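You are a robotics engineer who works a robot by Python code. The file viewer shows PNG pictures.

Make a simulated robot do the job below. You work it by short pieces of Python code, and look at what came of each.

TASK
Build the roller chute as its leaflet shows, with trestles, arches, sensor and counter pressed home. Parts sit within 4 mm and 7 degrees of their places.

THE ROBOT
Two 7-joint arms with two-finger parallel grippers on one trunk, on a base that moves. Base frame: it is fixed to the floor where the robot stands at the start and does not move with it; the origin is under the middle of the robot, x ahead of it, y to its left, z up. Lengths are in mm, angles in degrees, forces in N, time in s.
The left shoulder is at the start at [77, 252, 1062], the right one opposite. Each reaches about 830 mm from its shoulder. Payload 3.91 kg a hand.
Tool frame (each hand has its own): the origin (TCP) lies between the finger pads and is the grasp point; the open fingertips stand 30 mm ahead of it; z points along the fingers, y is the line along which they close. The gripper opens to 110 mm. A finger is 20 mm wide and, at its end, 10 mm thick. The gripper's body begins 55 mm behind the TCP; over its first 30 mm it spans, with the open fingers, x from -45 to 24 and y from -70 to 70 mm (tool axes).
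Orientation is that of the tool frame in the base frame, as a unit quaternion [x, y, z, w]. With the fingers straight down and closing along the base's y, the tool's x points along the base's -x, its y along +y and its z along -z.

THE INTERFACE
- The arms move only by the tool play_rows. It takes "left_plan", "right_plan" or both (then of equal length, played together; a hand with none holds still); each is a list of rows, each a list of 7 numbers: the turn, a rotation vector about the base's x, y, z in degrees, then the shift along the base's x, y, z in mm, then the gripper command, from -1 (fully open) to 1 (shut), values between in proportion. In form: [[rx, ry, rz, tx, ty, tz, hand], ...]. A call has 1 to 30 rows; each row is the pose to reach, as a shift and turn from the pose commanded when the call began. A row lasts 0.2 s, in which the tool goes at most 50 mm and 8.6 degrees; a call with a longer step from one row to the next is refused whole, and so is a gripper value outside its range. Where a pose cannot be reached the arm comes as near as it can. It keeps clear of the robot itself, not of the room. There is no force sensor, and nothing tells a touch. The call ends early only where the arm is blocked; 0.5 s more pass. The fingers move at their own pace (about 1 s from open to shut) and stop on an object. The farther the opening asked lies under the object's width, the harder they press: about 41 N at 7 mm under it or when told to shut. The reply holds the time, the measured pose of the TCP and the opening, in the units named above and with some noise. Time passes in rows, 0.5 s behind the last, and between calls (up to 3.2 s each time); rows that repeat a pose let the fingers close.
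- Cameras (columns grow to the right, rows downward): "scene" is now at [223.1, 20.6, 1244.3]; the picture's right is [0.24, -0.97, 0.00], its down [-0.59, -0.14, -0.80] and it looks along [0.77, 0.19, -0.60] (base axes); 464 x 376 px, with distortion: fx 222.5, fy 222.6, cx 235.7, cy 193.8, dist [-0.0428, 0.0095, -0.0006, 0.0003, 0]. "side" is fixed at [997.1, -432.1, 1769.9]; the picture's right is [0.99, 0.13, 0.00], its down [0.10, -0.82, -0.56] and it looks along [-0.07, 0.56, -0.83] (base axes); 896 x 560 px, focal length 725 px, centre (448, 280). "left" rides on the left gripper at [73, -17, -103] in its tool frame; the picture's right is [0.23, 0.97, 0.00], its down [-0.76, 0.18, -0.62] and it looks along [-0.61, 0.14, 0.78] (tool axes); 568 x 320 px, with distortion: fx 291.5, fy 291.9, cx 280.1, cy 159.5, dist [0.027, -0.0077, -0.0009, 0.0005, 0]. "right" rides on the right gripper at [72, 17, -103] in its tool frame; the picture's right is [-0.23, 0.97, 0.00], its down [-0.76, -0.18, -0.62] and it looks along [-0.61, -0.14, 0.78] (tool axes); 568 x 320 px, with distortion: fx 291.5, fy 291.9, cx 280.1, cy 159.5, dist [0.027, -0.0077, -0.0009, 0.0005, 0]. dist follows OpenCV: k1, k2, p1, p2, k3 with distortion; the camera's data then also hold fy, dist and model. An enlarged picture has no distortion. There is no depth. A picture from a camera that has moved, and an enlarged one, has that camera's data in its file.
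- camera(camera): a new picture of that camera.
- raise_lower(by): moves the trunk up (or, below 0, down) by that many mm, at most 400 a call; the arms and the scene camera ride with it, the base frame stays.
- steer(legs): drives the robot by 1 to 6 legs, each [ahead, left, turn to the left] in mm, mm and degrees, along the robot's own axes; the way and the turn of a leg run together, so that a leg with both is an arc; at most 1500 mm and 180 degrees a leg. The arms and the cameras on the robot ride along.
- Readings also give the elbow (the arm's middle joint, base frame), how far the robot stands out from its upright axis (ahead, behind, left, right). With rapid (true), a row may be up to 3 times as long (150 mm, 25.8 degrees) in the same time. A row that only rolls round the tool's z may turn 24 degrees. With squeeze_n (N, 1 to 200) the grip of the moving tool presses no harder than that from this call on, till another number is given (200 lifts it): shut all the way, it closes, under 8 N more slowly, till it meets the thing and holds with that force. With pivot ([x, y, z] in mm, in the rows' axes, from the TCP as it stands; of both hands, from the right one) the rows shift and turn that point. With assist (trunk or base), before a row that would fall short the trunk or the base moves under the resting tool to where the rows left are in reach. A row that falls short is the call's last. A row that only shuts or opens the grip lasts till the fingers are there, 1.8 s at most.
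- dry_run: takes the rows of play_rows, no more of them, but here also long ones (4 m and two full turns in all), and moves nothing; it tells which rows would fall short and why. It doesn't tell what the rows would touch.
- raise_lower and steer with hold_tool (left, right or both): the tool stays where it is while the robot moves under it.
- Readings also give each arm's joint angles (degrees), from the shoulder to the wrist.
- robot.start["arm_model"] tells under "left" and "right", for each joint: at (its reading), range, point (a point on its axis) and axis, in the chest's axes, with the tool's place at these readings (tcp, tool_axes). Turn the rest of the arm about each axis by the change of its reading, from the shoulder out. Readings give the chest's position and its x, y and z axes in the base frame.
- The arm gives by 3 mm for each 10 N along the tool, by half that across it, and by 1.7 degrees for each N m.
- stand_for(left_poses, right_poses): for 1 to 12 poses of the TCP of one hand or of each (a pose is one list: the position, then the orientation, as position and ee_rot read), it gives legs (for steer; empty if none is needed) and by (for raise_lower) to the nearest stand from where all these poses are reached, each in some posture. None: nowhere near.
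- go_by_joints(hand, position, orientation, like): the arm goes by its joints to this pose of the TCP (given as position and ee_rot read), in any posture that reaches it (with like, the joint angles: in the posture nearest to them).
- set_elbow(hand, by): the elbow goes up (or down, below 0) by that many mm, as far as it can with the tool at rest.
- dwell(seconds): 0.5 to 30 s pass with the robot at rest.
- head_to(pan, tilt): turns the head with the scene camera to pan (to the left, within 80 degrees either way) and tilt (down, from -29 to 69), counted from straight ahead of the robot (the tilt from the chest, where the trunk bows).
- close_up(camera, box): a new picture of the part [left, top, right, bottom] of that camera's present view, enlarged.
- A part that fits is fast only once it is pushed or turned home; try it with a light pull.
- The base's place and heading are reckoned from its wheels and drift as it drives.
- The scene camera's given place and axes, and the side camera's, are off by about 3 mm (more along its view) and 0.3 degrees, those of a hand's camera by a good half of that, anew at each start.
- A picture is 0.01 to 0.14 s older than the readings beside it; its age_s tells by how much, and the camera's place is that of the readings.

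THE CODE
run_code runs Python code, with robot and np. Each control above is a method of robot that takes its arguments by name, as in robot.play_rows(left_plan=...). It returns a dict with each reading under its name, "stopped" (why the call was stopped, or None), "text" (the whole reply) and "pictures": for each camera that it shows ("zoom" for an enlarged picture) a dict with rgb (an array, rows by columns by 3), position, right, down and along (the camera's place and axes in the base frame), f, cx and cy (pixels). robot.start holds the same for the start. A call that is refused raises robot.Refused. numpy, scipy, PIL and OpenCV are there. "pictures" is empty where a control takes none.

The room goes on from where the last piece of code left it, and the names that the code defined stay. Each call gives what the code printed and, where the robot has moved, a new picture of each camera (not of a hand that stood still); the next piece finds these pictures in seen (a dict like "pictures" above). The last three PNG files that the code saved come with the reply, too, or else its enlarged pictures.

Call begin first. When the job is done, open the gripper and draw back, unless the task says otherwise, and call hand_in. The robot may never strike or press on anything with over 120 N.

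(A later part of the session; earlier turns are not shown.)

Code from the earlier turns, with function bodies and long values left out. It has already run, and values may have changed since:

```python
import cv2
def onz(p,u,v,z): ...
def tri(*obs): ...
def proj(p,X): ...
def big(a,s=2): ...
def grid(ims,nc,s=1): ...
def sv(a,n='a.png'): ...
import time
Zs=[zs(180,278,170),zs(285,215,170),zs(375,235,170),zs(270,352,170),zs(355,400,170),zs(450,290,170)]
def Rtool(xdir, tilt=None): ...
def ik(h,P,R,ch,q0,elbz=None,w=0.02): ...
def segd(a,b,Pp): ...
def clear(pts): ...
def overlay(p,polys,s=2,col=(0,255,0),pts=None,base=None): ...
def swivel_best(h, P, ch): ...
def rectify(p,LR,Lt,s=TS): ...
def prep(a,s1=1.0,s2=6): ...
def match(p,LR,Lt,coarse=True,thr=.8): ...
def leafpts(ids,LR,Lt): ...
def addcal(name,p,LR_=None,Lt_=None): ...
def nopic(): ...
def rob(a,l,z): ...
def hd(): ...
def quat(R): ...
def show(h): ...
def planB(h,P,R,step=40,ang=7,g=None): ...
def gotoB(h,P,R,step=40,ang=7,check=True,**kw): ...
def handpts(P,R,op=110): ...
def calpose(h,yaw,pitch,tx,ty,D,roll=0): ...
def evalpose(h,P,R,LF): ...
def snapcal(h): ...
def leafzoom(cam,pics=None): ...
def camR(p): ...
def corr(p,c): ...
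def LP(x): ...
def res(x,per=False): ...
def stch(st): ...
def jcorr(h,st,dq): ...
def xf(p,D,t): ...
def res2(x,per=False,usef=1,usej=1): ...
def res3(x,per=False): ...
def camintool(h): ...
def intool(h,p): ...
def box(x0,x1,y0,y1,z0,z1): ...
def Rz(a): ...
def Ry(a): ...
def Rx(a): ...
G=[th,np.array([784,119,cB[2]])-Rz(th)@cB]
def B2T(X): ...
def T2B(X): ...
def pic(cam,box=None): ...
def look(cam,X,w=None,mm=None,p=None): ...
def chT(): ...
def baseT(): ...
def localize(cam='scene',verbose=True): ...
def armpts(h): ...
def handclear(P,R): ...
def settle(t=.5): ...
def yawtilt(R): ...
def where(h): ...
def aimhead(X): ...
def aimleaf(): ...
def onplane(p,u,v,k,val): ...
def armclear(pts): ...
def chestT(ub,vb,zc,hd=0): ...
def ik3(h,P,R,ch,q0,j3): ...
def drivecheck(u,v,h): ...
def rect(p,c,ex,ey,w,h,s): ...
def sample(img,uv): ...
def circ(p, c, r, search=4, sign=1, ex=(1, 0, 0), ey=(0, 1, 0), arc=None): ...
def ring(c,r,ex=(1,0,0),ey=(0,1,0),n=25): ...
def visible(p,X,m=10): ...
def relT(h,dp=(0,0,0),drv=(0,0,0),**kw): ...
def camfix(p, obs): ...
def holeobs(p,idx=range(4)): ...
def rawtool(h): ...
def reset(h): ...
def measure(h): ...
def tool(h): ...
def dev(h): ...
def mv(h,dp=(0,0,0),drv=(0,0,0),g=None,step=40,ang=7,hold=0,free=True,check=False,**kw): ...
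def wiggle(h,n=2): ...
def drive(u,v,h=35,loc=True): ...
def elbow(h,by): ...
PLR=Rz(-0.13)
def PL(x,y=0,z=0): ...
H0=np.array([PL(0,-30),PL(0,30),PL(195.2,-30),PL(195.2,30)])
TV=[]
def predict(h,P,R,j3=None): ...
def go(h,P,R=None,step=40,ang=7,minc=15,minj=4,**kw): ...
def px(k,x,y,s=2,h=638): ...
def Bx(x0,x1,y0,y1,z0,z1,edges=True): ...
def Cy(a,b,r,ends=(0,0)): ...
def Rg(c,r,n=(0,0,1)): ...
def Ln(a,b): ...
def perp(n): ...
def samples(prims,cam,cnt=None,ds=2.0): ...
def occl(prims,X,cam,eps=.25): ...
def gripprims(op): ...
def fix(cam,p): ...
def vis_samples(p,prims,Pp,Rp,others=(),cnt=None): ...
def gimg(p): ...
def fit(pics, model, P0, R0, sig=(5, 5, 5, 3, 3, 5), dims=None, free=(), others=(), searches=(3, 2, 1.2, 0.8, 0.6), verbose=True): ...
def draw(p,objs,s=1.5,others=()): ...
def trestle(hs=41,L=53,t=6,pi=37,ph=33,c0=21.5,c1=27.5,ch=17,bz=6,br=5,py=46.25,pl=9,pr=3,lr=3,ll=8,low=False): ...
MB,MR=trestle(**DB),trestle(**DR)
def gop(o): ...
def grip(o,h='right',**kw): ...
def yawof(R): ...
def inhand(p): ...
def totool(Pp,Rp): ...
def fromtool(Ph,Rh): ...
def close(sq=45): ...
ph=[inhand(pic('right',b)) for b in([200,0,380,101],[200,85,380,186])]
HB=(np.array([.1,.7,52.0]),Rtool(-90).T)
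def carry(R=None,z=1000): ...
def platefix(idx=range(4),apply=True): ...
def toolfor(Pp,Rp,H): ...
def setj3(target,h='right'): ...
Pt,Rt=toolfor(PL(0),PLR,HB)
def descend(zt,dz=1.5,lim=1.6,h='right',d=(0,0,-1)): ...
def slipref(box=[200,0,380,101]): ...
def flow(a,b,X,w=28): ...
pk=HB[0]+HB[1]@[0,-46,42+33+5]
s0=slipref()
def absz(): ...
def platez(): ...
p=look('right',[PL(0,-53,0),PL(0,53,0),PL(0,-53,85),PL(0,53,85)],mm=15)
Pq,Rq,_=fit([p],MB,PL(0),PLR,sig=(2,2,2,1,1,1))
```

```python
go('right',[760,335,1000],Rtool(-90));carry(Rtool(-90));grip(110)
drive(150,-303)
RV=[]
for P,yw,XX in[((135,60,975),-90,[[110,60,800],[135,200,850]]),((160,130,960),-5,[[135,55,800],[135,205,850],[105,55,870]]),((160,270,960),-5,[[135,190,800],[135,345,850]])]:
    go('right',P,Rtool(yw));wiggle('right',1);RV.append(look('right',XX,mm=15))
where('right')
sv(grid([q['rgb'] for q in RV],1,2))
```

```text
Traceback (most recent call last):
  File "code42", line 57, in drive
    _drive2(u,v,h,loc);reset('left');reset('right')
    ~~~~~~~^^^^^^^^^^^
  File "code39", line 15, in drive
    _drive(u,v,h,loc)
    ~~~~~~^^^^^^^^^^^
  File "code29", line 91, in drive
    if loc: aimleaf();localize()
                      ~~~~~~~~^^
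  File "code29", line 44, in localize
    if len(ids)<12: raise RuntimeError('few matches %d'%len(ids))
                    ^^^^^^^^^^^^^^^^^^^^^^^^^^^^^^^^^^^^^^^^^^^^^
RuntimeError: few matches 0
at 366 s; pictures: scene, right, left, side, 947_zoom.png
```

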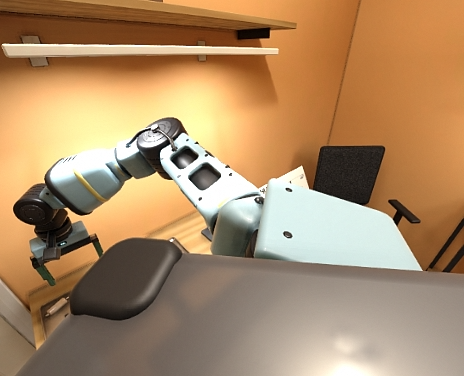

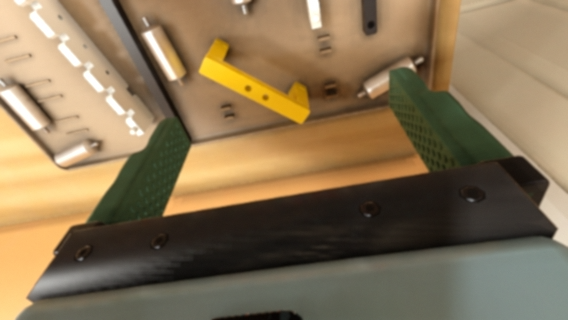

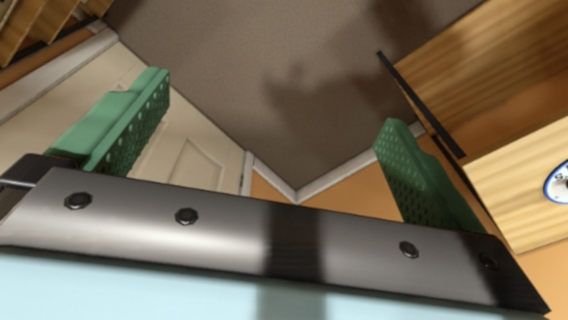

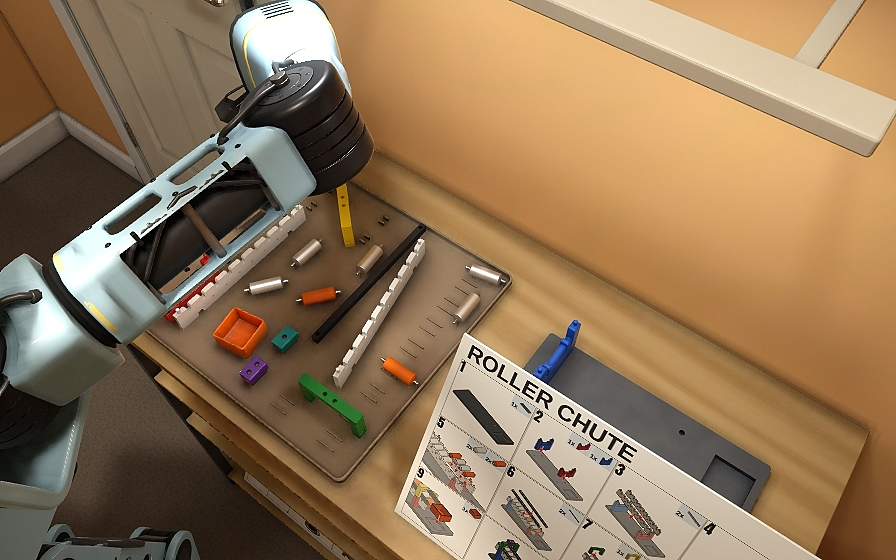

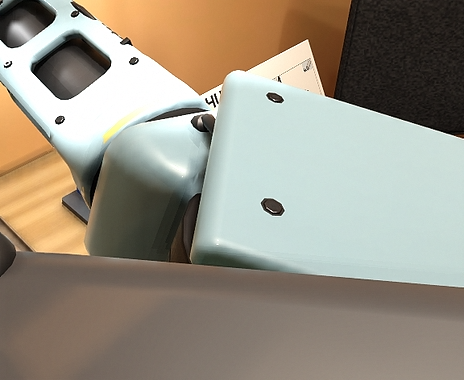

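```python
reset('left');reset('right')
ZS=[fix('side',q) for q in Zs]
def spx(k,x,y): return (ZS[k],(x+.5)/1.3-.5,(y+.5)/1.3-.5)
BL=np.array([onz(*spx(1,x,y-728),810.5) for x,y in[(880,912),(911,883),(745,1034),(779,1003)]]+[onz(*spx(2,x,y),810.5) for x,y in[(625,271),(657,238),(492,398),(526,366)]])
print(BL[:,:2].round(1).tolist())
TRAYM=[Bx(b[0]-6,b[0]+6,b[1]-1,b[1]+1,803.5,810.5) for b in BL]
def coarse(p,prims,P0,R0,rng=20,step=1.0,yaws=(0,),others=()):
    g=cv2.GaussianBlur(gimg(p),(0,0),1);gx=cv2.Sobel(g,cv2.CV_32F,1,0);gy=cv2.Sobel(g,cv2.CV_32F,0,1);best=(-1,)
    gr=np.arange(-rng,rng+.01,step);D=np.array([[a,b,0] for a in gr for b in gr]);allsc=[]
    for yw in yaws:
        R=Rz(yw)@R0;W,Tn,v,_=vis_samples(p,prims,P0,R,others);W=W[v];Tn=Tn[v]
        if len(W)>250: i=np.linspace(0,len(W)-1,250).astype(int);W=W[i];Tn=Tn[i]
        t=proj(p,W+.1*Tn)-proj(p,W);t/=np.linalg.norm(t,axis=1)[:,None]+1e-9
        uv=proj(p,(W[None]+D[:,None]).reshape(-1,3)).reshape(len(D),len(W),2);a=sample(gx,uv);b=sample(gy,uv)
        nn=np.linalg.norm(-a*t[None,:,1,None]+b*t[None,:,0,None],axis=2);tt=np.linalg.norm(a*t[None,:,0,None]+b*t[None,:,1,None],axis=2)
        s_=(np.sqrt(nn)-np.sqrt(tt)).mean(1);j=s_.argmax()
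        if s_[j]>best[0]: best=(s_[j],P0+D[j],R,yw,D[j],s_[np.linalg.norm(D-D[j],axis=1)>5].max() if rng>5 else 0)
    print('coarse %.2f (next %.2f)'%(best[0],best[5]),best[4][:2],best[3]);return best[1],best[2]
BC=np.r_[BL.mean(0)[:2],0];TRAYM=[Bx(b[0]-6,b[0]+6,b[1]-1,b[1]+1,803.5,810.5) for b in BL-BC]
def trayloc(show_=False):
    p=look('right',BL,mm=60)
    P,R=coarse(p,TRAYM,BC,np.eye(3),18,1.0,(-1.5,0,1.5))
    P,R,_=fit([p],TRAYM,P,R,sig=(3,3,.05,.02,.02,1),searches=(2,1.2,.8))
    if show_: sv(draw(p,[(TRAYM,P,R)],1.5),'t.png')
    a=-yawof(R);G[0]+=a;G[1]=Rz(a)@(G[1]-np.r_[P[:2],0])+BC;print('trayloc',(P-BC)[:2],'%.2f'%a,'base',baseT())
trayloc(True)
```

```text
[[130.7, 408.9], [130.5, 420.9], [130.5, 358.6], [130.5, 371.2], [251.3, 407.4], [251.0, 420.1], [250.4, 357.9], [250.7, 370.3]]
coarse 0.32 (next 0.17) [10. -5.] 0
fit dx [-0.54 -0.61 -0.   -0.   -0.   -0.27] n 182 of 277 med 0.16 sd [0.28 0.28 0.05 0.02 0.02 0.05] {}
trayloc [ 9.46 -5.61] 0.27 base [ 146.74 -296.47   34.38]
at 367 s; pictures: scene, side, t.png
```

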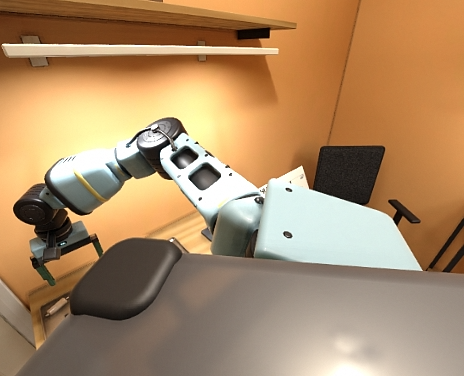

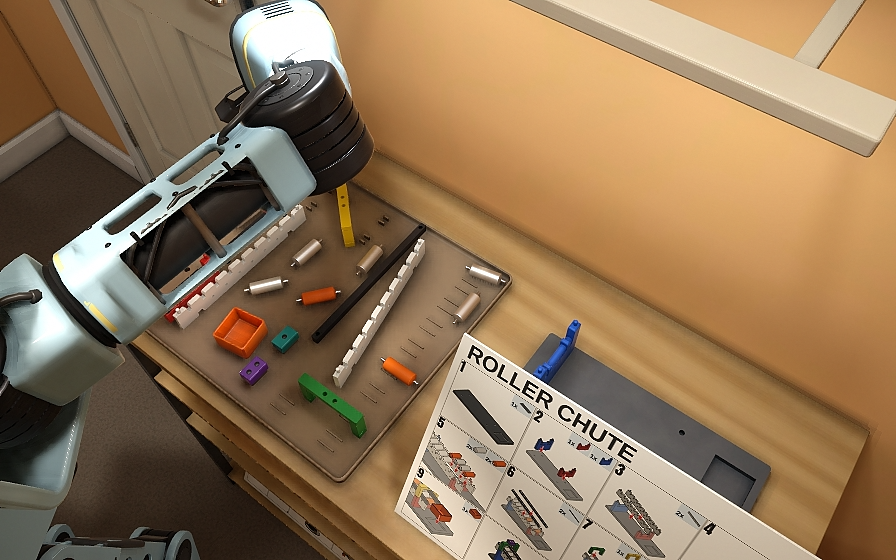

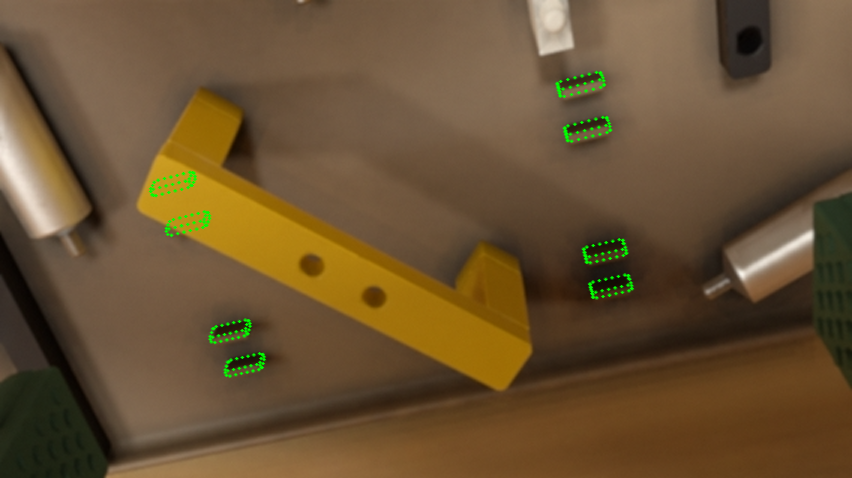

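```python
def totray(u,v=-303):
    b=baseT();drive(u,v,35,loc=False);trayloc()
RV=[]
for P,yw,XX in[((135,60,975),-90,[[110,60,800],[135,200,850]]),((160,130,960),-5,[[135,55,800],[135,205,850],[105,55,870]]),((160,270,960),-5,[[135,190,800],[135,345,850]])]:
    go('right',P,Rtool(yw));wiggle('right',1);RV.append(look('right',XX,mm=15))
where('right')
sv(grid([q['rgb'] for q in RV],1,2))
```

```text
right [160.3  269.71 960.44] ypr [-4.8, 0.01, -0.03] open 109.8 q [105, 51, -120, 95, 93, -66, -9] elb [ 426.  174. 1276.] clr 133
at 382 s; pictures: scene, right, side, a.png
```

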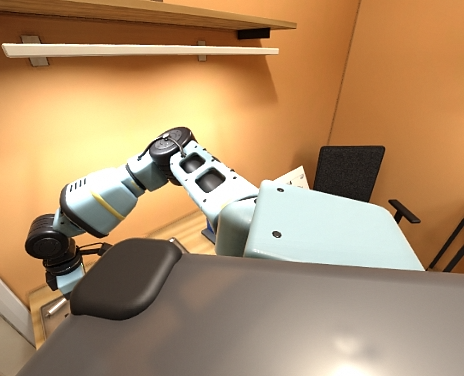

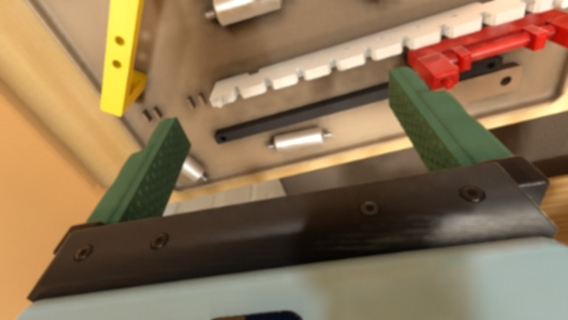

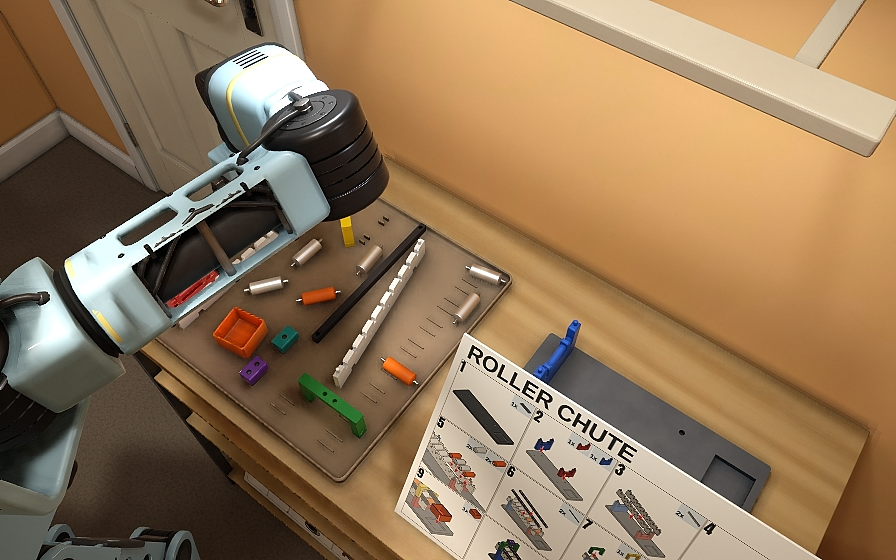

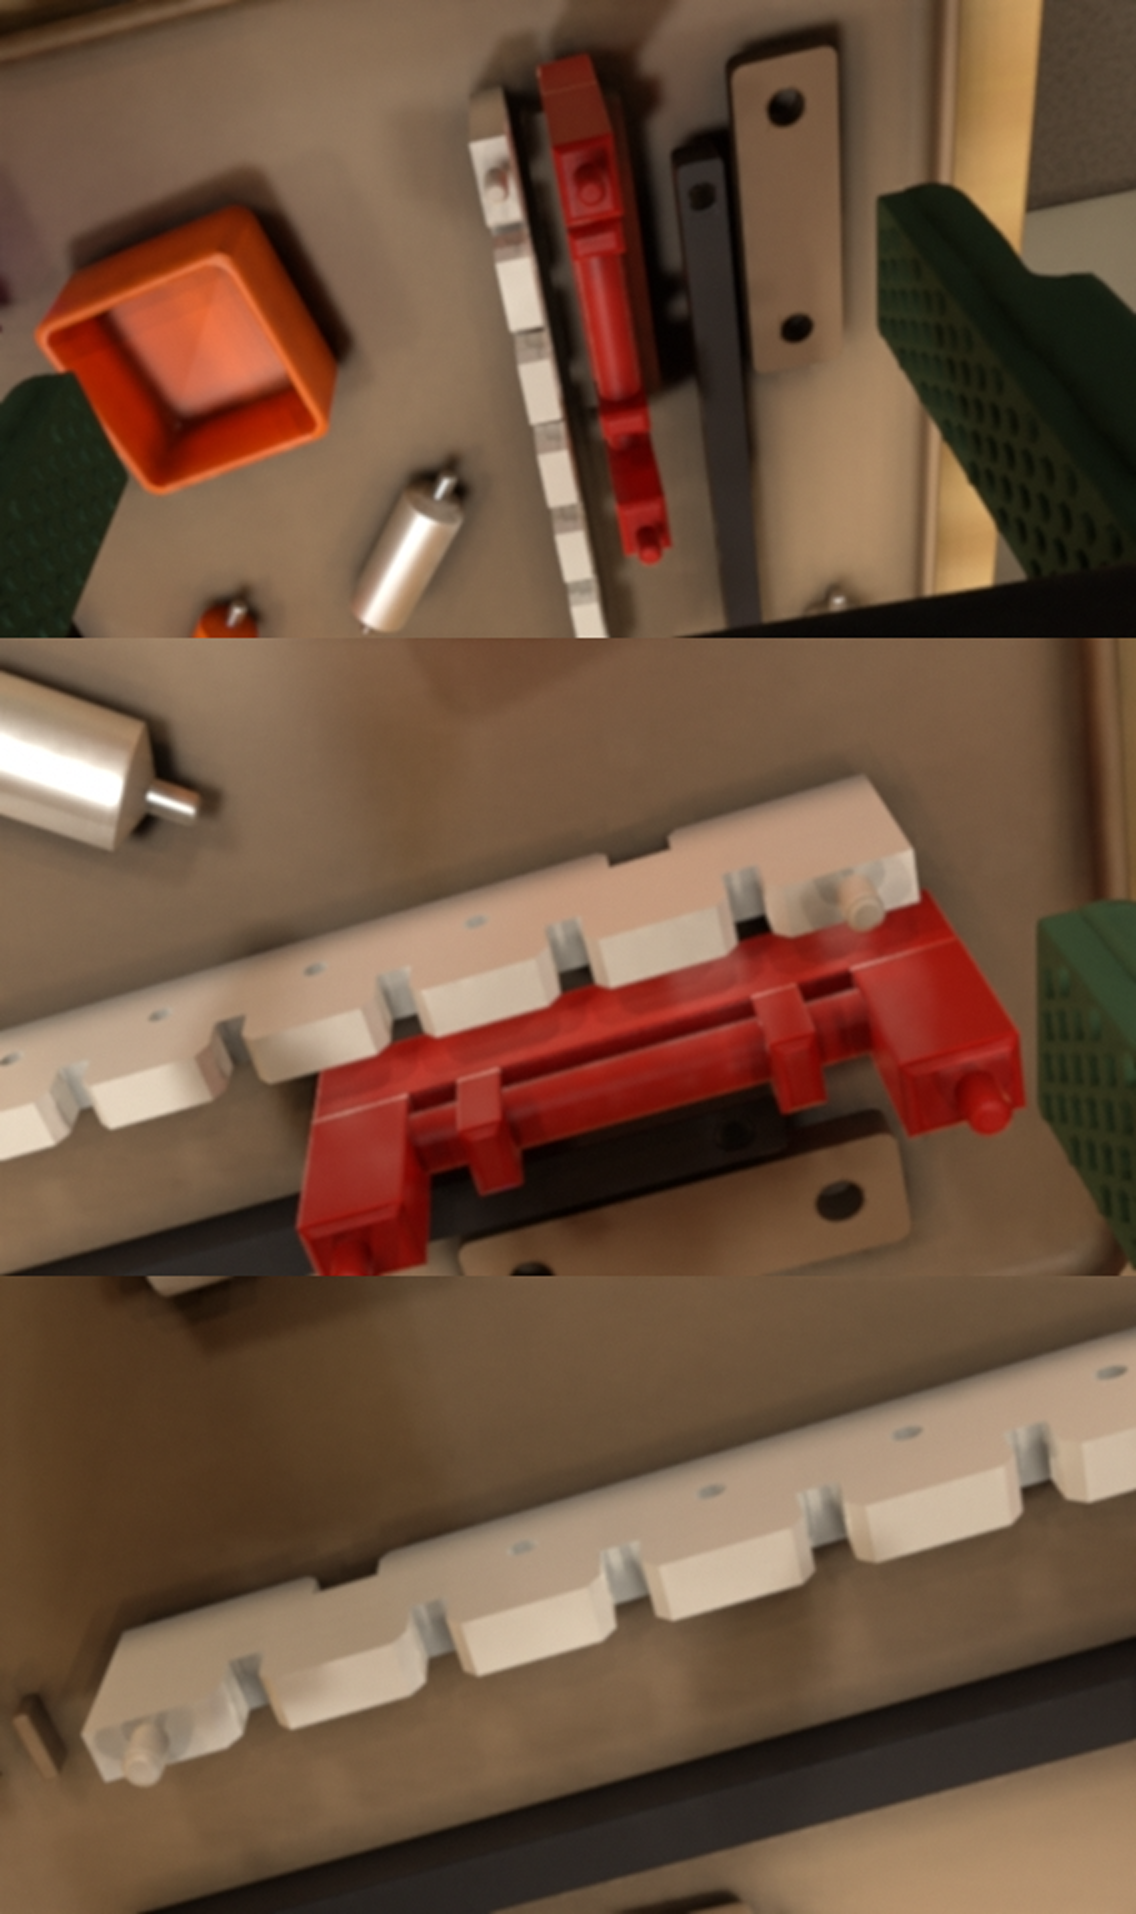

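```python
TV0=TV;TV=RV
Pr,Rr=coarse(RV[0],MR,np.array([113.8,114.6,811]),np.eye(3),8,1,(-1,0,1))
Pr,Rr,_=fit(RV[:2],MR,Pr,Rr,sig=(2,2,.7,.3,.3,1));print(Pr,yawof(Rr))
for n,o in[('top+',[px(0,470,140),px(1,914,851)]),('bot+',[px(0,469,97),px(1,864,775)]),('top-',[px(0,511,134),px(1,919,899)]),('peg',[px(0,498,186),px(1,864,912)])]:
    print(n,tri(*o))
a=tri(px(0,470,140),px(1,914,851))[0]
b=onz(*px(2,82,1734),a[2]);print(b,np.linalg.norm(b-a),onz(*px(2,143,1770),a[2]+8))
ex=(b-a)/np.linalg.norm(b-a);mid=(a+b)/2
I1=rect(RV[1],mid-ex*70+[0,0,-10],ex,[0,0,1],160,50,7);I2=rect(RV[2],mid+ex*70+[0,0,-10],ex,[0,0,1],160,50,7)
for I,c in((I1,-70),(I2,70)):
    for k in range(-80,81,10):
        x=int(560+k*7);cv2.line(I,(x,335),(x,350),(0,255,0));cv2.putText(I,str(k+c),(x-12,330),0,.4,(0,255,0))
    for k in range(-20,21,5):
        y=int(175-k*7);cv2.line(I,(0,y),(10,y),(0,255,0));cv2.putText(I,str(k-10),(12,y+4),0,.4,(0,255,0))
sv(np.vstack([I1,I2]))
```

```text
coarse 0.81 (next 0.79) [7. 2.] -1
fit dx [-0.23 -0.17 -0.24 -0.12  0.08  0.07] n 406 of 870 med 0.16 sd [0.07 0.1  0.11 0.12 0.1  0.05] {}
[120.57 116.43 810.76] -0.9320011926692265
top+ (array([135.42,  67.78, 836.55]), [0.8, 0.8])
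bot+ (array([135.97,  68.45, 803.38]), [1.1, 1.1])
top- (array([126.91,  68.37, 835.58]), [1.5, 1.5])
peg (array([131.3 ,  76.97, 842.7 ]), [0.8, 0.8])
[141.33 340.13 836.55] 272.4169793738926 [136.85 331.21 844.55]
at 382 s; pictures: a.png
```

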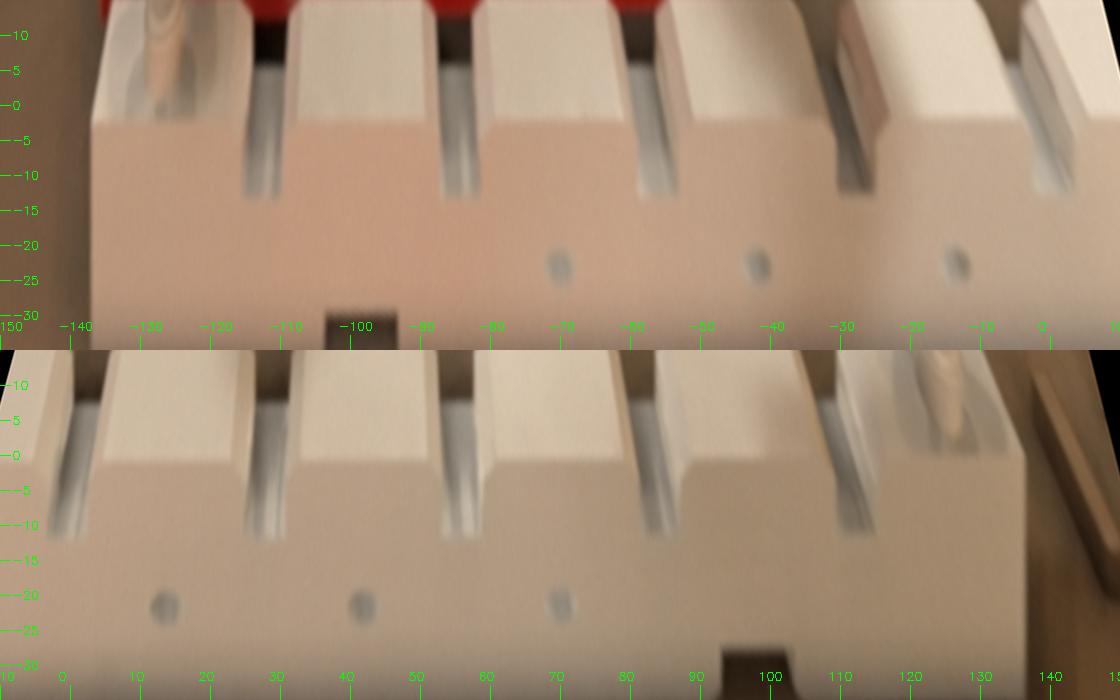

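```python
def rail(L=136.5,t=4,H=32,p=28,sw=2.75,sdp=11,cw=1.6,cd=3,nx=98,nw=5.25,nd=6,py=127.5,pl=9,pr=2.5):
    # x along the length, y across, z up from the bottom
    prof=[(-L,0),(-L,H)]
    for i in range(-4,5):
        c=i*p;prof+=[(c-sw-cw,H),(c-sw,H-cd),(c-sw,H-sdp),(c+sw,H-sdp),(c+sw,H-cd),(c+sw+cw,H)]
    prof+=[(L,H),(L,0),(nx+nw,0),(nx+nw,nd),(nx-nw,nd),(nx-nw,0),(-nx+nw,0),(-nx+nw,nd),(-nx-nw,nd),(-nx-nw,0)]
    M=[]
    for a,b in zip(prof,prof[1:]+prof[:1]):
        for s in(1,-1): M.append(Ln((a[0],s*t,a[1]),(b[0],s*t,b[1])))
        if a[1]!=H-cd: M.append(Ln((a[0],-t,a[1]),(a[0],t,a[1])))
    M+=[Bx(-L,L,-t,t,nd,H-sdp,False),Bx(-nx+nw,nx-nw,-t,t,0,nd+1,False)]
    for s in(1,-1): M+=[Bx(s*(nx+nw),s*L,-t,t,0,nd+1,False),Bx(s*(4*p+sw),s*L,-t,t,H-sdp-1,H-cd,False),Bx(s*(4*p+sw+cw),s*L,-t,t,H-sdp-1,H,False),Cy((s*py,0,H),(s*py,0,H+pl-1.5),pr),Rg((s*py,0,H+pl-1.2),pr-.1)]
    for i in range(-4,4): M+=[Bx(i*p+sw,(i+1)*p-sw,-t,t,H-sdp-1,H-cd,False),Bx(i*p+sw+cw,(i+1)*p-sw-cw,-t,t,H-sdp-1,H,False)]
    return M
c1=tri(px(0,555,152),px(1,1018,1031));c2=tri(px(0,590,190),px(1,987,1115));print(c1,c2)
Pr,Rr,_=fit(RV[:2],MR,np.array([c2[0][0]+.8,c2[0][1]+46,811]),Rz(-1),sig=(2,2,.7,.3,.3,1));print(Pr,yawof(Rr))
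DL=dict(L=136.5,t=4,H=32,p=28,sw=2.75,sdp=11,nx=98,nw=5.25,nd=6,py=127.5,pl=9,pr=2.5)
P1,R1=np.array([134.2,204.3,803.5]),Rz(88.8)
P1,R1,_=fit(RV,rail(**DL),P1,R1,sig=(2,2,1,.3,.3,1),others=[(MR,Pr,Rr)],searches=(2,1.2))
t0=time.time()
P1,R1,DL2=fit(RV,rail,P1,R1,sig=(2,2,1,.3,.3,1),dims=DL,free=['L','t','H','p','sw','sdp','nx','nw','nd','py'],others=[(MR,Pr,Rr)],searches=(1,.7));print(P1,yawof(R1),time.time()-t0)
sv(grid([draw(q,[(MR,Pr,Rr),(rail(**DL2),P1,R1)],1.6) for q in RV],1))
```

```text
(array([118.17,  63.18, 866.5 ]), [1.6, 1.6]) (array([112.34,  69.62, 874.71]), [0.7, 0.7])
fit dx [-0.93 -0.59 -0.44 -0.06  0.04  0.3 ] n 749 of 921 med 0.19 sd [0.04 0.07 0.09 0.11 0.07 0.03] {}
[112.2  115.05 810.56] -0.7029726375421568
fit dx [-0.05  0.16  0.1   0.54 -0.65 -0.18] n 807 of 1137 med 0.28 sd [0.06 0.08 0.16 0.16 0.09 0.03] {}
fit dx [-0.11  0.23 -0.66  0.23  0.21  0.14] n 660 of 1127 med 0.13 sd [0.04 0.06 0.67 0.14 0.07 0.03] {'L': 136.97, 't': 4.14, 'H': 32.31, 'p': 28.06, 'sw': 2.98, 'sdp': 11.12, 'nx': 98.47, 'nw': 5.11, 'nd': 3.57, 'py': 127.58}
[133.81 204.15 802.94] 88.75369662725318 16.11737060546875
at 382 s; pictures: a.png
```

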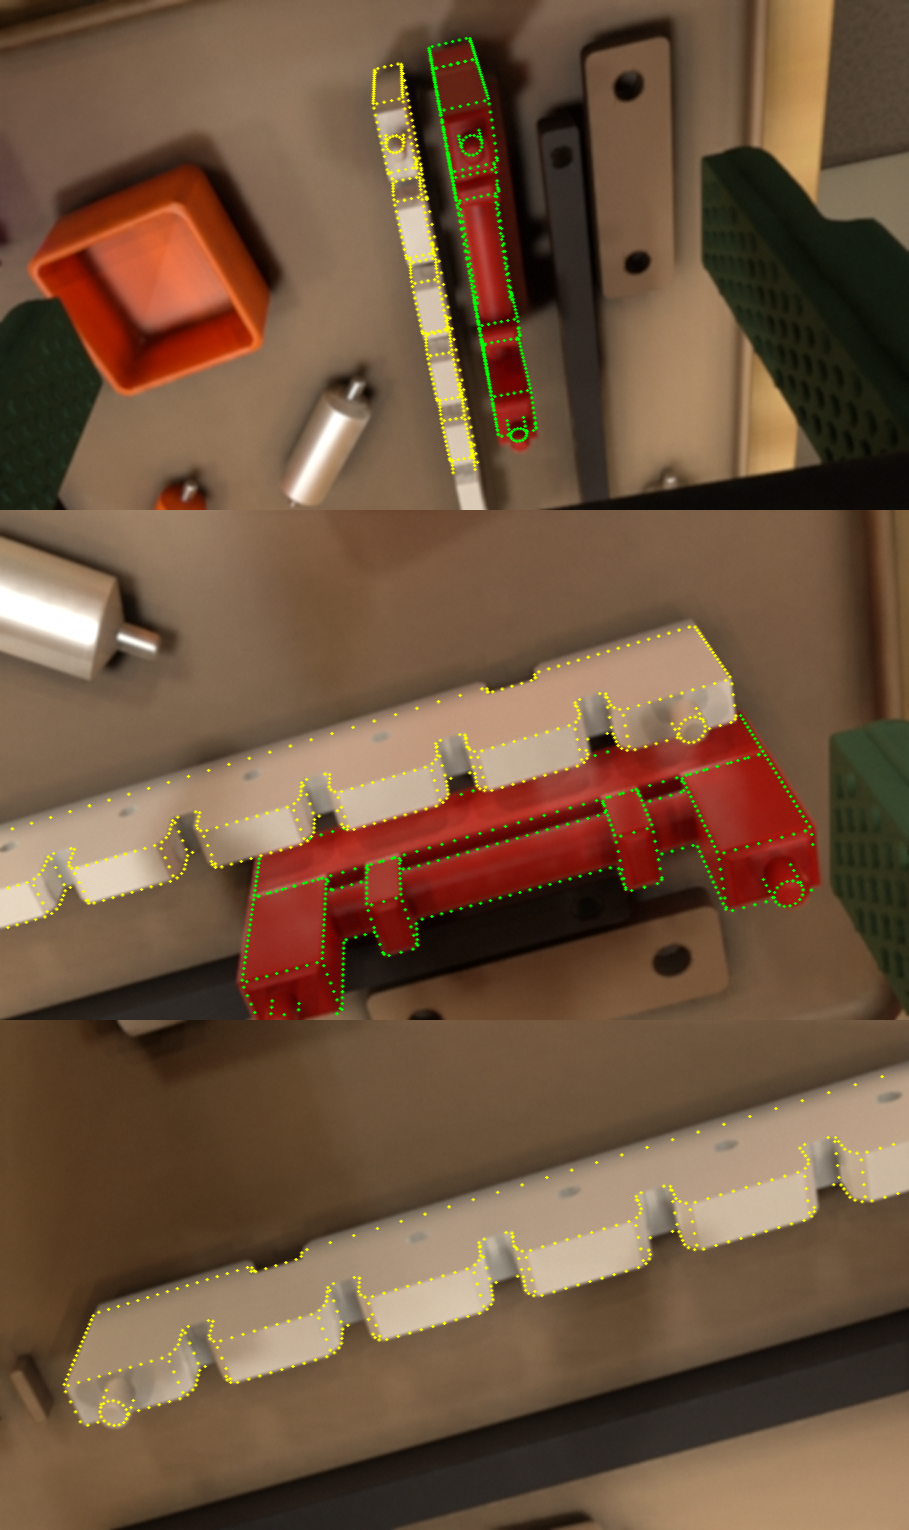

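```python
DL={**DL,'L':137,'H':33.5,'sw':3,'sdp':11.1,'nx':98.2,'nd':5};ML=rail(**DL);P1=P1-[0,0,1.2]
go('right',[Pr[0],Pr[1]+.7,935],Rtool(-.7));wiggle('right',1);where('right')
def corners(pr,Pp,Rp):
    X=samples(pr,Rp.T@(tool('right')[0]+[0,0,100]-Pp))[0];return X@Rp.T+Pp
def lookat(pr,Pp,Rp,mm=10,cam='right'): return look(cam,corners(pr,Pp,Rp),mm=mm)
p=lookat(MR,Pr,Rr)
Pr,Rr,_=fit([p],MR,Pr,Rz(yawof(Rr)),sig=(2,2,.4,.2,.2,1),others=[(ML,P1,R1)],searches=(2,1.2,.8,.6));print(Pr,yawof(Rr))
sv(draw(p,[(MR,Pr,Rr),(ML,P1,R1)],1.6))
```

```text
right [112.89 115.12 934.44] ypr [-0.89, 0.25, 0.11] open 109.8 q [102, 43, -122, 117, 80, -63, 21] elb [ 377.  179. 1267.] clr 139
fit dx [ 1.74 -0.34  1.08 -0.06 -0.29  0.29] n 456 of 461 med 0.16 sd [0.07 0.07 0.16 0.11 0.09 0.06] {}
[113.94 114.68 811.64] -0.4143002723139427
at 386 s; pictures: scene, right, side, a.png
```

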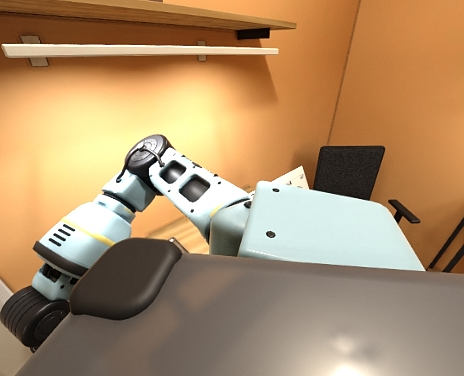

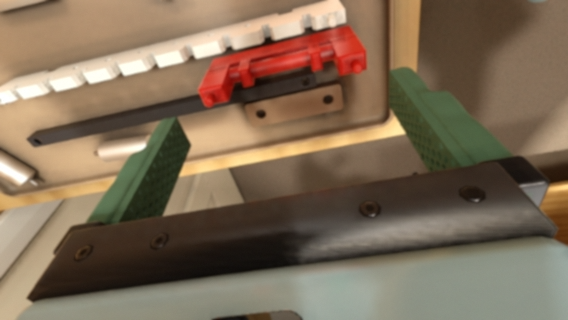

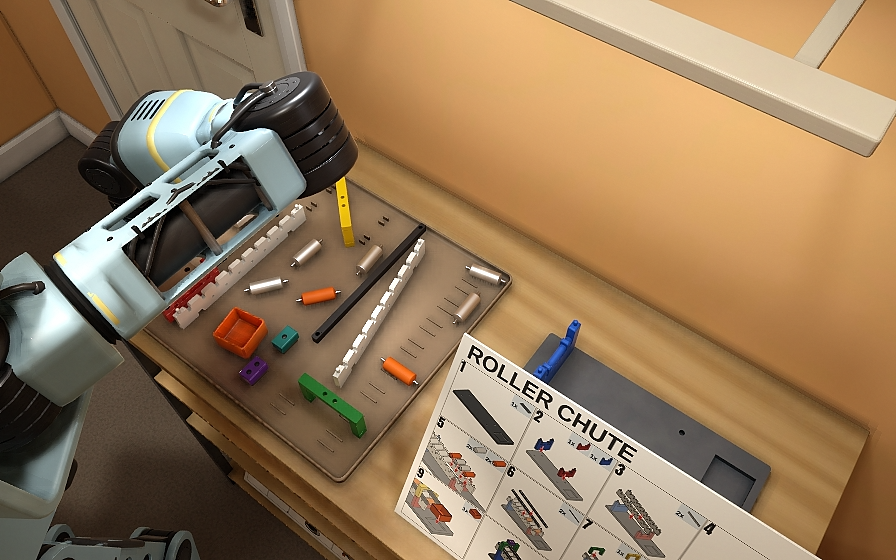

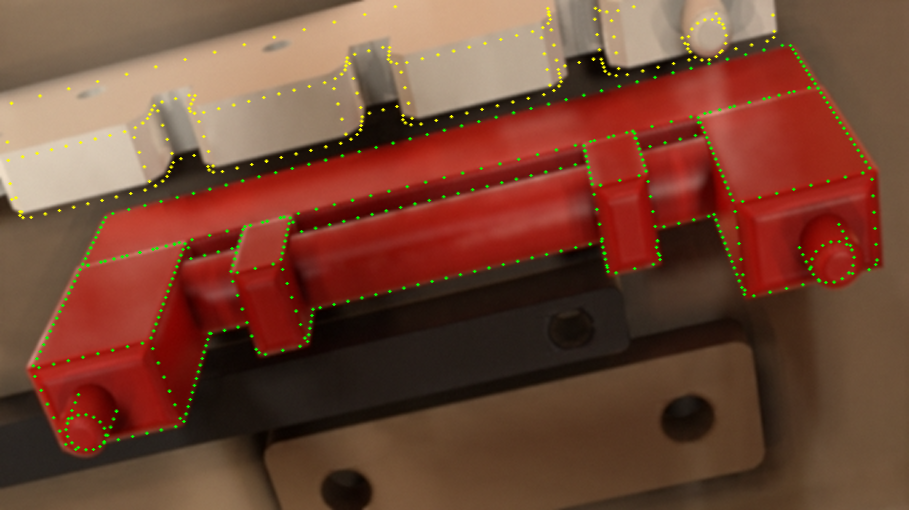

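```python
go('right',[113.6,115.4,900],Rtool(-.45),step=15)
ok=descend(890,2.5) and descend(867,8)
if ok:
    close(20);close(200);HR=totool(Pr,Rr)
    mv('right',[0,0,12],step=4);print('dev',*dev('right'));mv('right',[0,0,70],step=20)
    ph=[inhand(pic('right',b)) for b in([120,20,330,138],[260,20,470,138])]
    print(HR[0]);HR=fit(ph,MR,*HR,sig=(1.5,1.5,1.5,1,1,1))[:2];print(HR[0],HR[1].round(3).tolist())
    sv(grid([draw(q,[(MR,*HR)],1.3) for q in ph],2))
```

```text
7.6:(-0.7 1.3 0.7|0.0 -0.3) 5.1:(-0.6 0.6 -0.4|0.1 -0.4) 2.6:(-0.3 0.8 -0.8|0.1 -0.3) 0.1:(-0.4 0.4 0.0|0.1 -0.3) 0.0:(-0.4 0.5 0.2|0.1 -0.3)
15.0:(-0.1 -0.0 0.2|0.0 -0.3) 7.0:(-1.1 1.0 -0.1|0.1 -0.3) 0.0:(-1.3 0.2 -0.4|-0.0 -0.3)
closed: opening 105.3 dev [-1.31  0.17 -0.41] [-0.04 -0.26  0.07]
closed: opening 104.8 dev [-1.31  0.16 -0.41] [-0.04 -0.26  0.07]
dev [-1.34  0.36  0.4 ] [ 0.01 -0.16 -0.  ]
[ 0.25  0.7  55.36]
fit dx [ 0.56  0.22  0.71  0.23 -0.55  0.14] n 397 of 413 med 0.15 sd [0.09 0.08 0.19 0.15 0.15 0.09] {}
[ 0.8   0.48 54.65] [[1.0, -0.003, -0.013], [-0.003, -1.0, 0.002], [-0.013, -0.002, -1.0]]
at 402 s; pictures: scene, right, side, a.png
```

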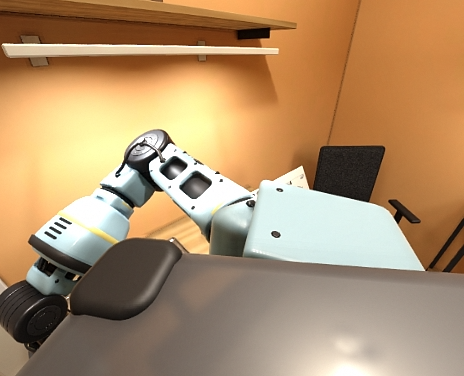

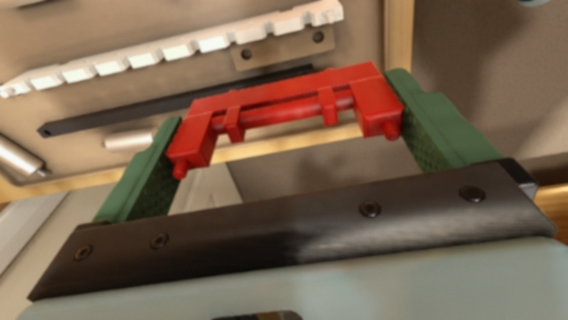

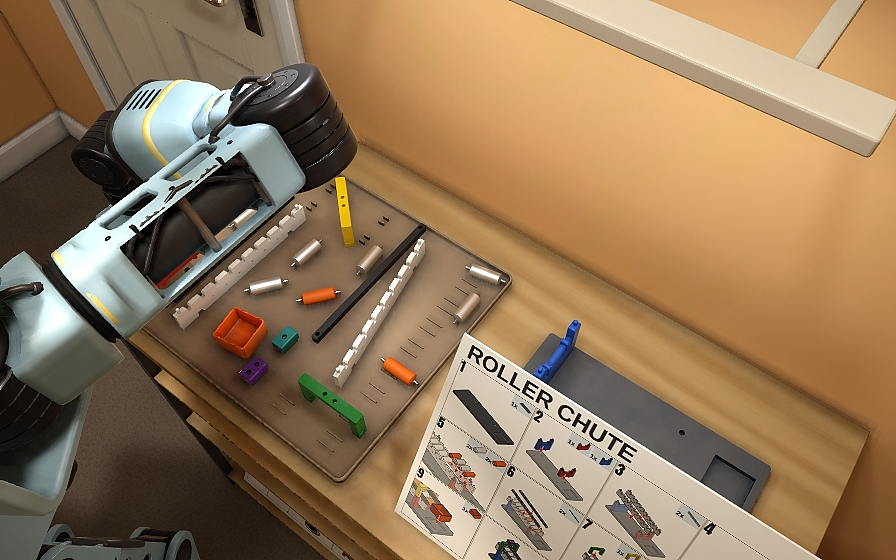

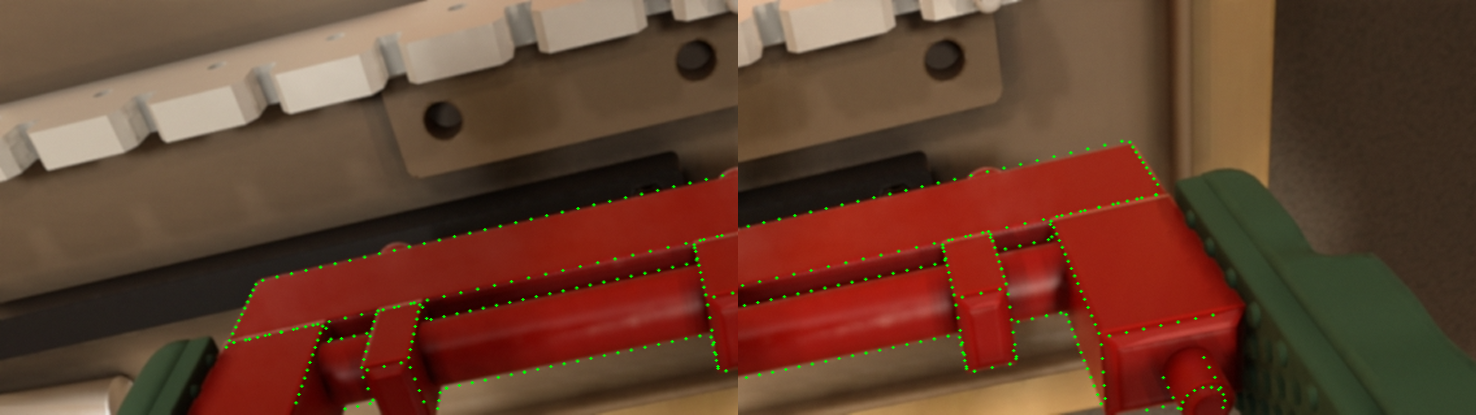

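```python
HR=(np.array([.75,.5,55.0]),Rtool(0).T@Ry(-.35));print(HR[1].round(3).tolist())
def toplate(u=760):
    drive(u,-300)
carry(Rtool(0));toplate(775)
Pt,Rt=toolfor(PL(195.2),PLR,HR)
go('right',Pt+[-12,0,70],Rt);setj3(-132)
go('right',Pt+[-14,0,25],Rt,step=20);wiggle('right',2);where('right')
platefix([2,3]);Pt,Rt=toolfor(PL(195.2),PLR,HR);print(predict('right',Pt,Rt))
p=look('right',H0[2:],mm=50);sv(overlay(p,[ring(x,4) for x in H0[2:]],1.5))
```

```text
[[1.0, 0.0, -0.006], [0.0, -1.0, 0.0], [-0.006, 0.0, -1.0]]
loc 139 [8.38, -0.29, 0.03, -0.0, 0.0, 0.75] px 0.07 base [ 782.87 -293.91   34.63]
right [812.93 335.97 891.72] ypr [-0.17, 0.39, 0.05] open 104.8 q [96, 47, -122, 75, 99, -58, -29] elb [1030.  182. 1239.] clr 55
holes off [[0.84, -0.68], [0.98, -0.54]]
(array([  93.22,   47.77, -122.  ,   74.43,   97.82,  -55.46,  -30.2 ]), np.float64(43.82891252061175), np.float64(25.000000000000014), np.float64(4.697633898108605e-13))
at 423 s; pictures: scene, right, left, side, a.png
```

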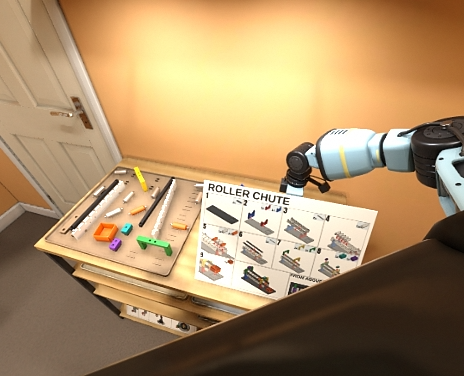

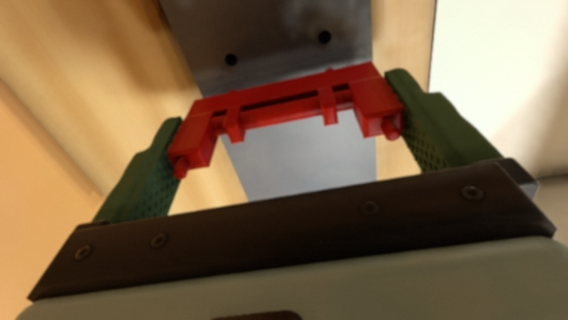

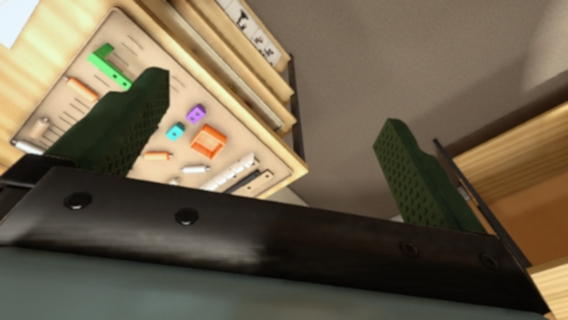

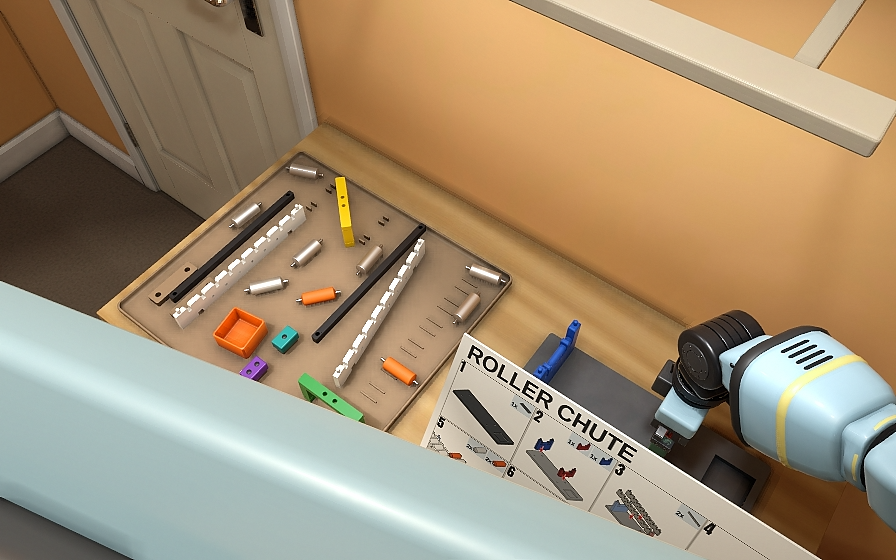

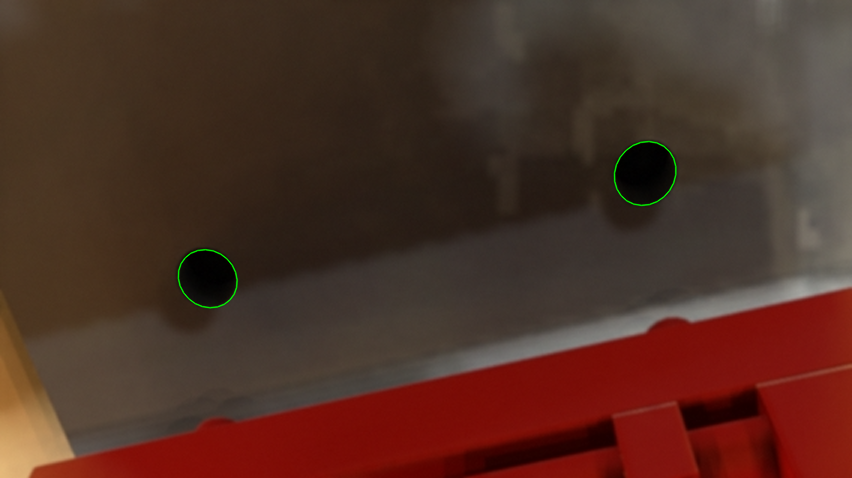

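```python
def presshome(zt,depth=8,pk=None,sbox=None,pull=2.2):
    s0=slipref(sbox) if sbox else None;log=[]
    while tool('right')[0][2]>zt-depth+.05:
        mv('right',[0,0,-min(1.5,tool('right')[0][2]-zt+depth)],free=False)
        log.append('%.1f:%.2f'%(tool('right')[0][2]-zt,absz()-zt))
    zs=absz();print('press',' '.join(log),'dev',*dev('right'),'slip',flow(s0,slipref(sbox),pk) if sbox else '')
    mv('right',[0,0,zs-tool('right')[0][2]],free=False,step=2);print('neutral %.2f'%(absz()-zt))
    if pull:
        mv('right',[0,0,pull],free=False,step=1);print('pull %.1f -> rose %.2f'%(pull,absz()-zs),'slip',flow(s0,slipref(sbox),pk) if sbox else '')
        mv('right',[0,0,-pull],free=False,step=1)
    return zs
go('right',Pt+[0,0,13],Rt,step=10)
p=look('right',H0[2:],mm=40);sv(overlay(p,[ring(x,4) for x in H0[2:]],1.5))
if descend(Pt[2]+1,2): presshome(Pt[2],8,HR[0]+HR[1]@[6,24,20.5+17],[120,20,330,138])
where('right')
```

```text
10.0:(-0.2 0.1 0.1|0.1 0.1) 8.0:(-0.5 -0.8 -0.0|0.1 0.0) 6.0:(-0.4 0.4 0.3|0.2 0.0) 4.0:(-0.4 0.5 -0.2|0.2 0.1) 2.0:(1.1 -0.1 -0.0|0.0 0.0) 0.0:(-0.2 0.4 -0.3|-0.0 0.1)
press -0.5:-0.79 -2.0:-0.41 -3.5:-0.44 -5.0:-0.44 -6.5:-0.44 -8.0:-0.40 dev [-0.69  0.96  7.57] [ 0.02 -0.32 -0.09] slip (array([0., 0.]), 1.0)
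neutral -0.43
pull 2.2 -> rose -0.04 slip (array([0., 0.]), 1.0)
right [827.97 335.06 866.8 ] ypr [-0.15, 0.36, 0.02] open 104.8 q [93, 48, -122, 74, 97, -56, -30] elb [1035.  181. 1226.] clr 44
at 440 s; pictures: scene, right, side, a.png
```

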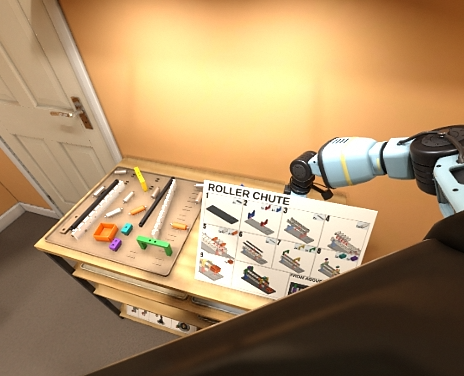

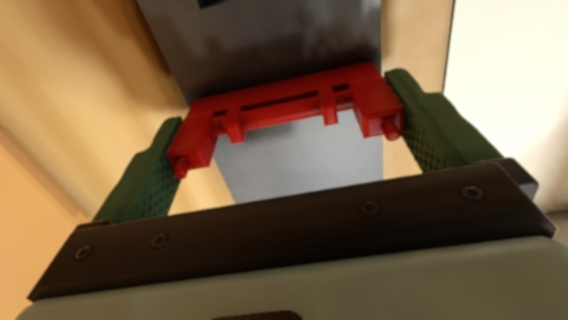

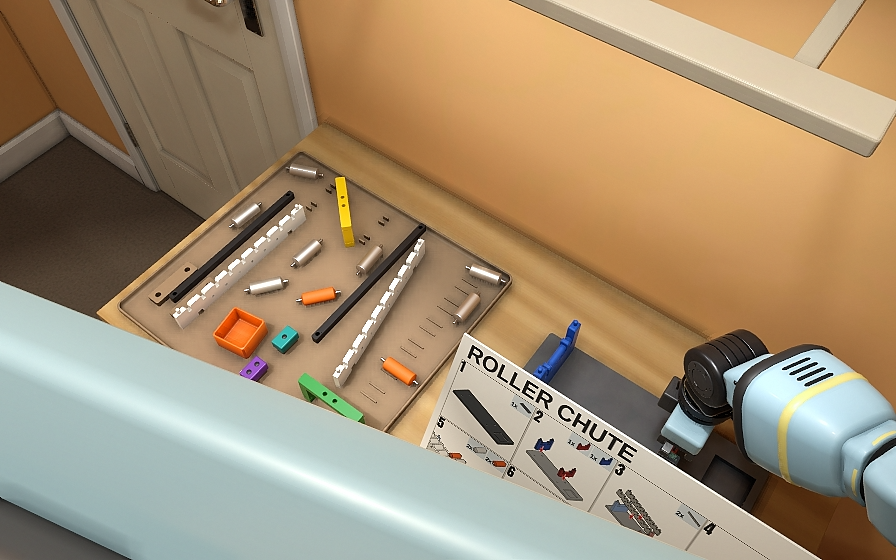

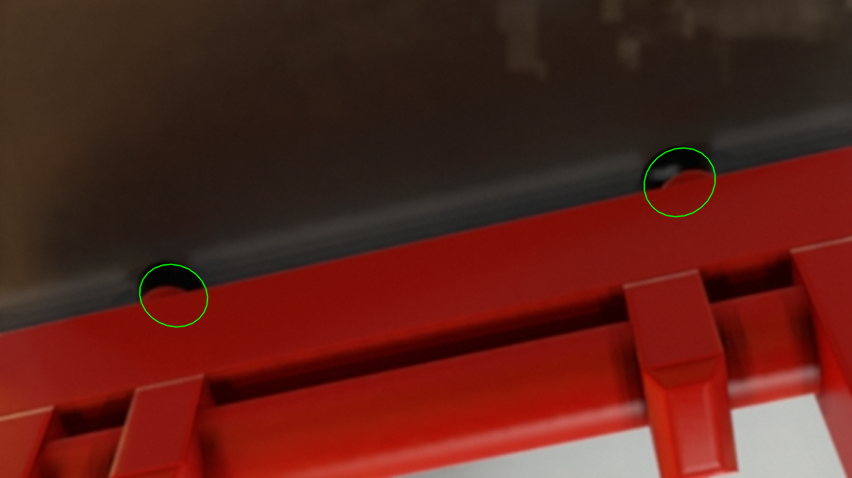

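```python
grip(110);mv('right',[0,0,20],step=6);mv('right',[0,0,50],step=20)
AV=[]
for P,yw in[((850,335,945),0),((770,335,985),0),((690,335,975),0),((720,320,965),-90)]:
    go('right',P,Rtool(yw));wiggle('right',1);o=[];vs=[]
    for M,X in((MB,PL(0)),(MR,PL(195.2))):
        if visible(pic('right'),X+[0,0,30],25):
            p=lookat(M,X,PLR);Pq,Rq,_=fit([p],M,X,PLR,sig=(2,2,1,.3,.3,.5),searches=(2,1.2,.8,.6));vs.append((p,M,Pq,Rq))
    AV+=vs;print('---')
sv(grid([draw(p,[(M,Pq,Rq)],1) for p,M,Pq,Rq in AV],2))
```

```text
fit dx [-0.49 -0.18 -0.7  -0.14 -0.14 -0.13] n 435 of 458 med 0.16 sd [0.08 0.07 0.18 0.12 0.09 0.07] {}
---
fit dx [-0.79  0.59 -0.34 -0.06  0.31 -0.15] n 189 of 214 med 0.04 sd [0.18 0.08 0.24 0.14 0.11 0.13] {}
---
fit dx [-0.39  0.83 -0.27  0.04  0.29 -0.01] n 460 of 486 med 0.13 sd [0.09 0.07 0.16 0.08 0.07 0.07] {}
---
fit dx [-1.24  1.13 -0.38 -0.03  0.18 -0.06] n 123 of 150 med 0.12 sd [0.22 0.41 0.8  0.19 0.14 0.12] {}
fit dx [-0.79  0.38  0.93 -0.06  0.25 -0.19] n 293 of 362 med 0.11 sd [0.16 0.11 0.33 0.09 0.12 0.09] {}
---
at 461 s; pictures: scene, right, side, a.png
```

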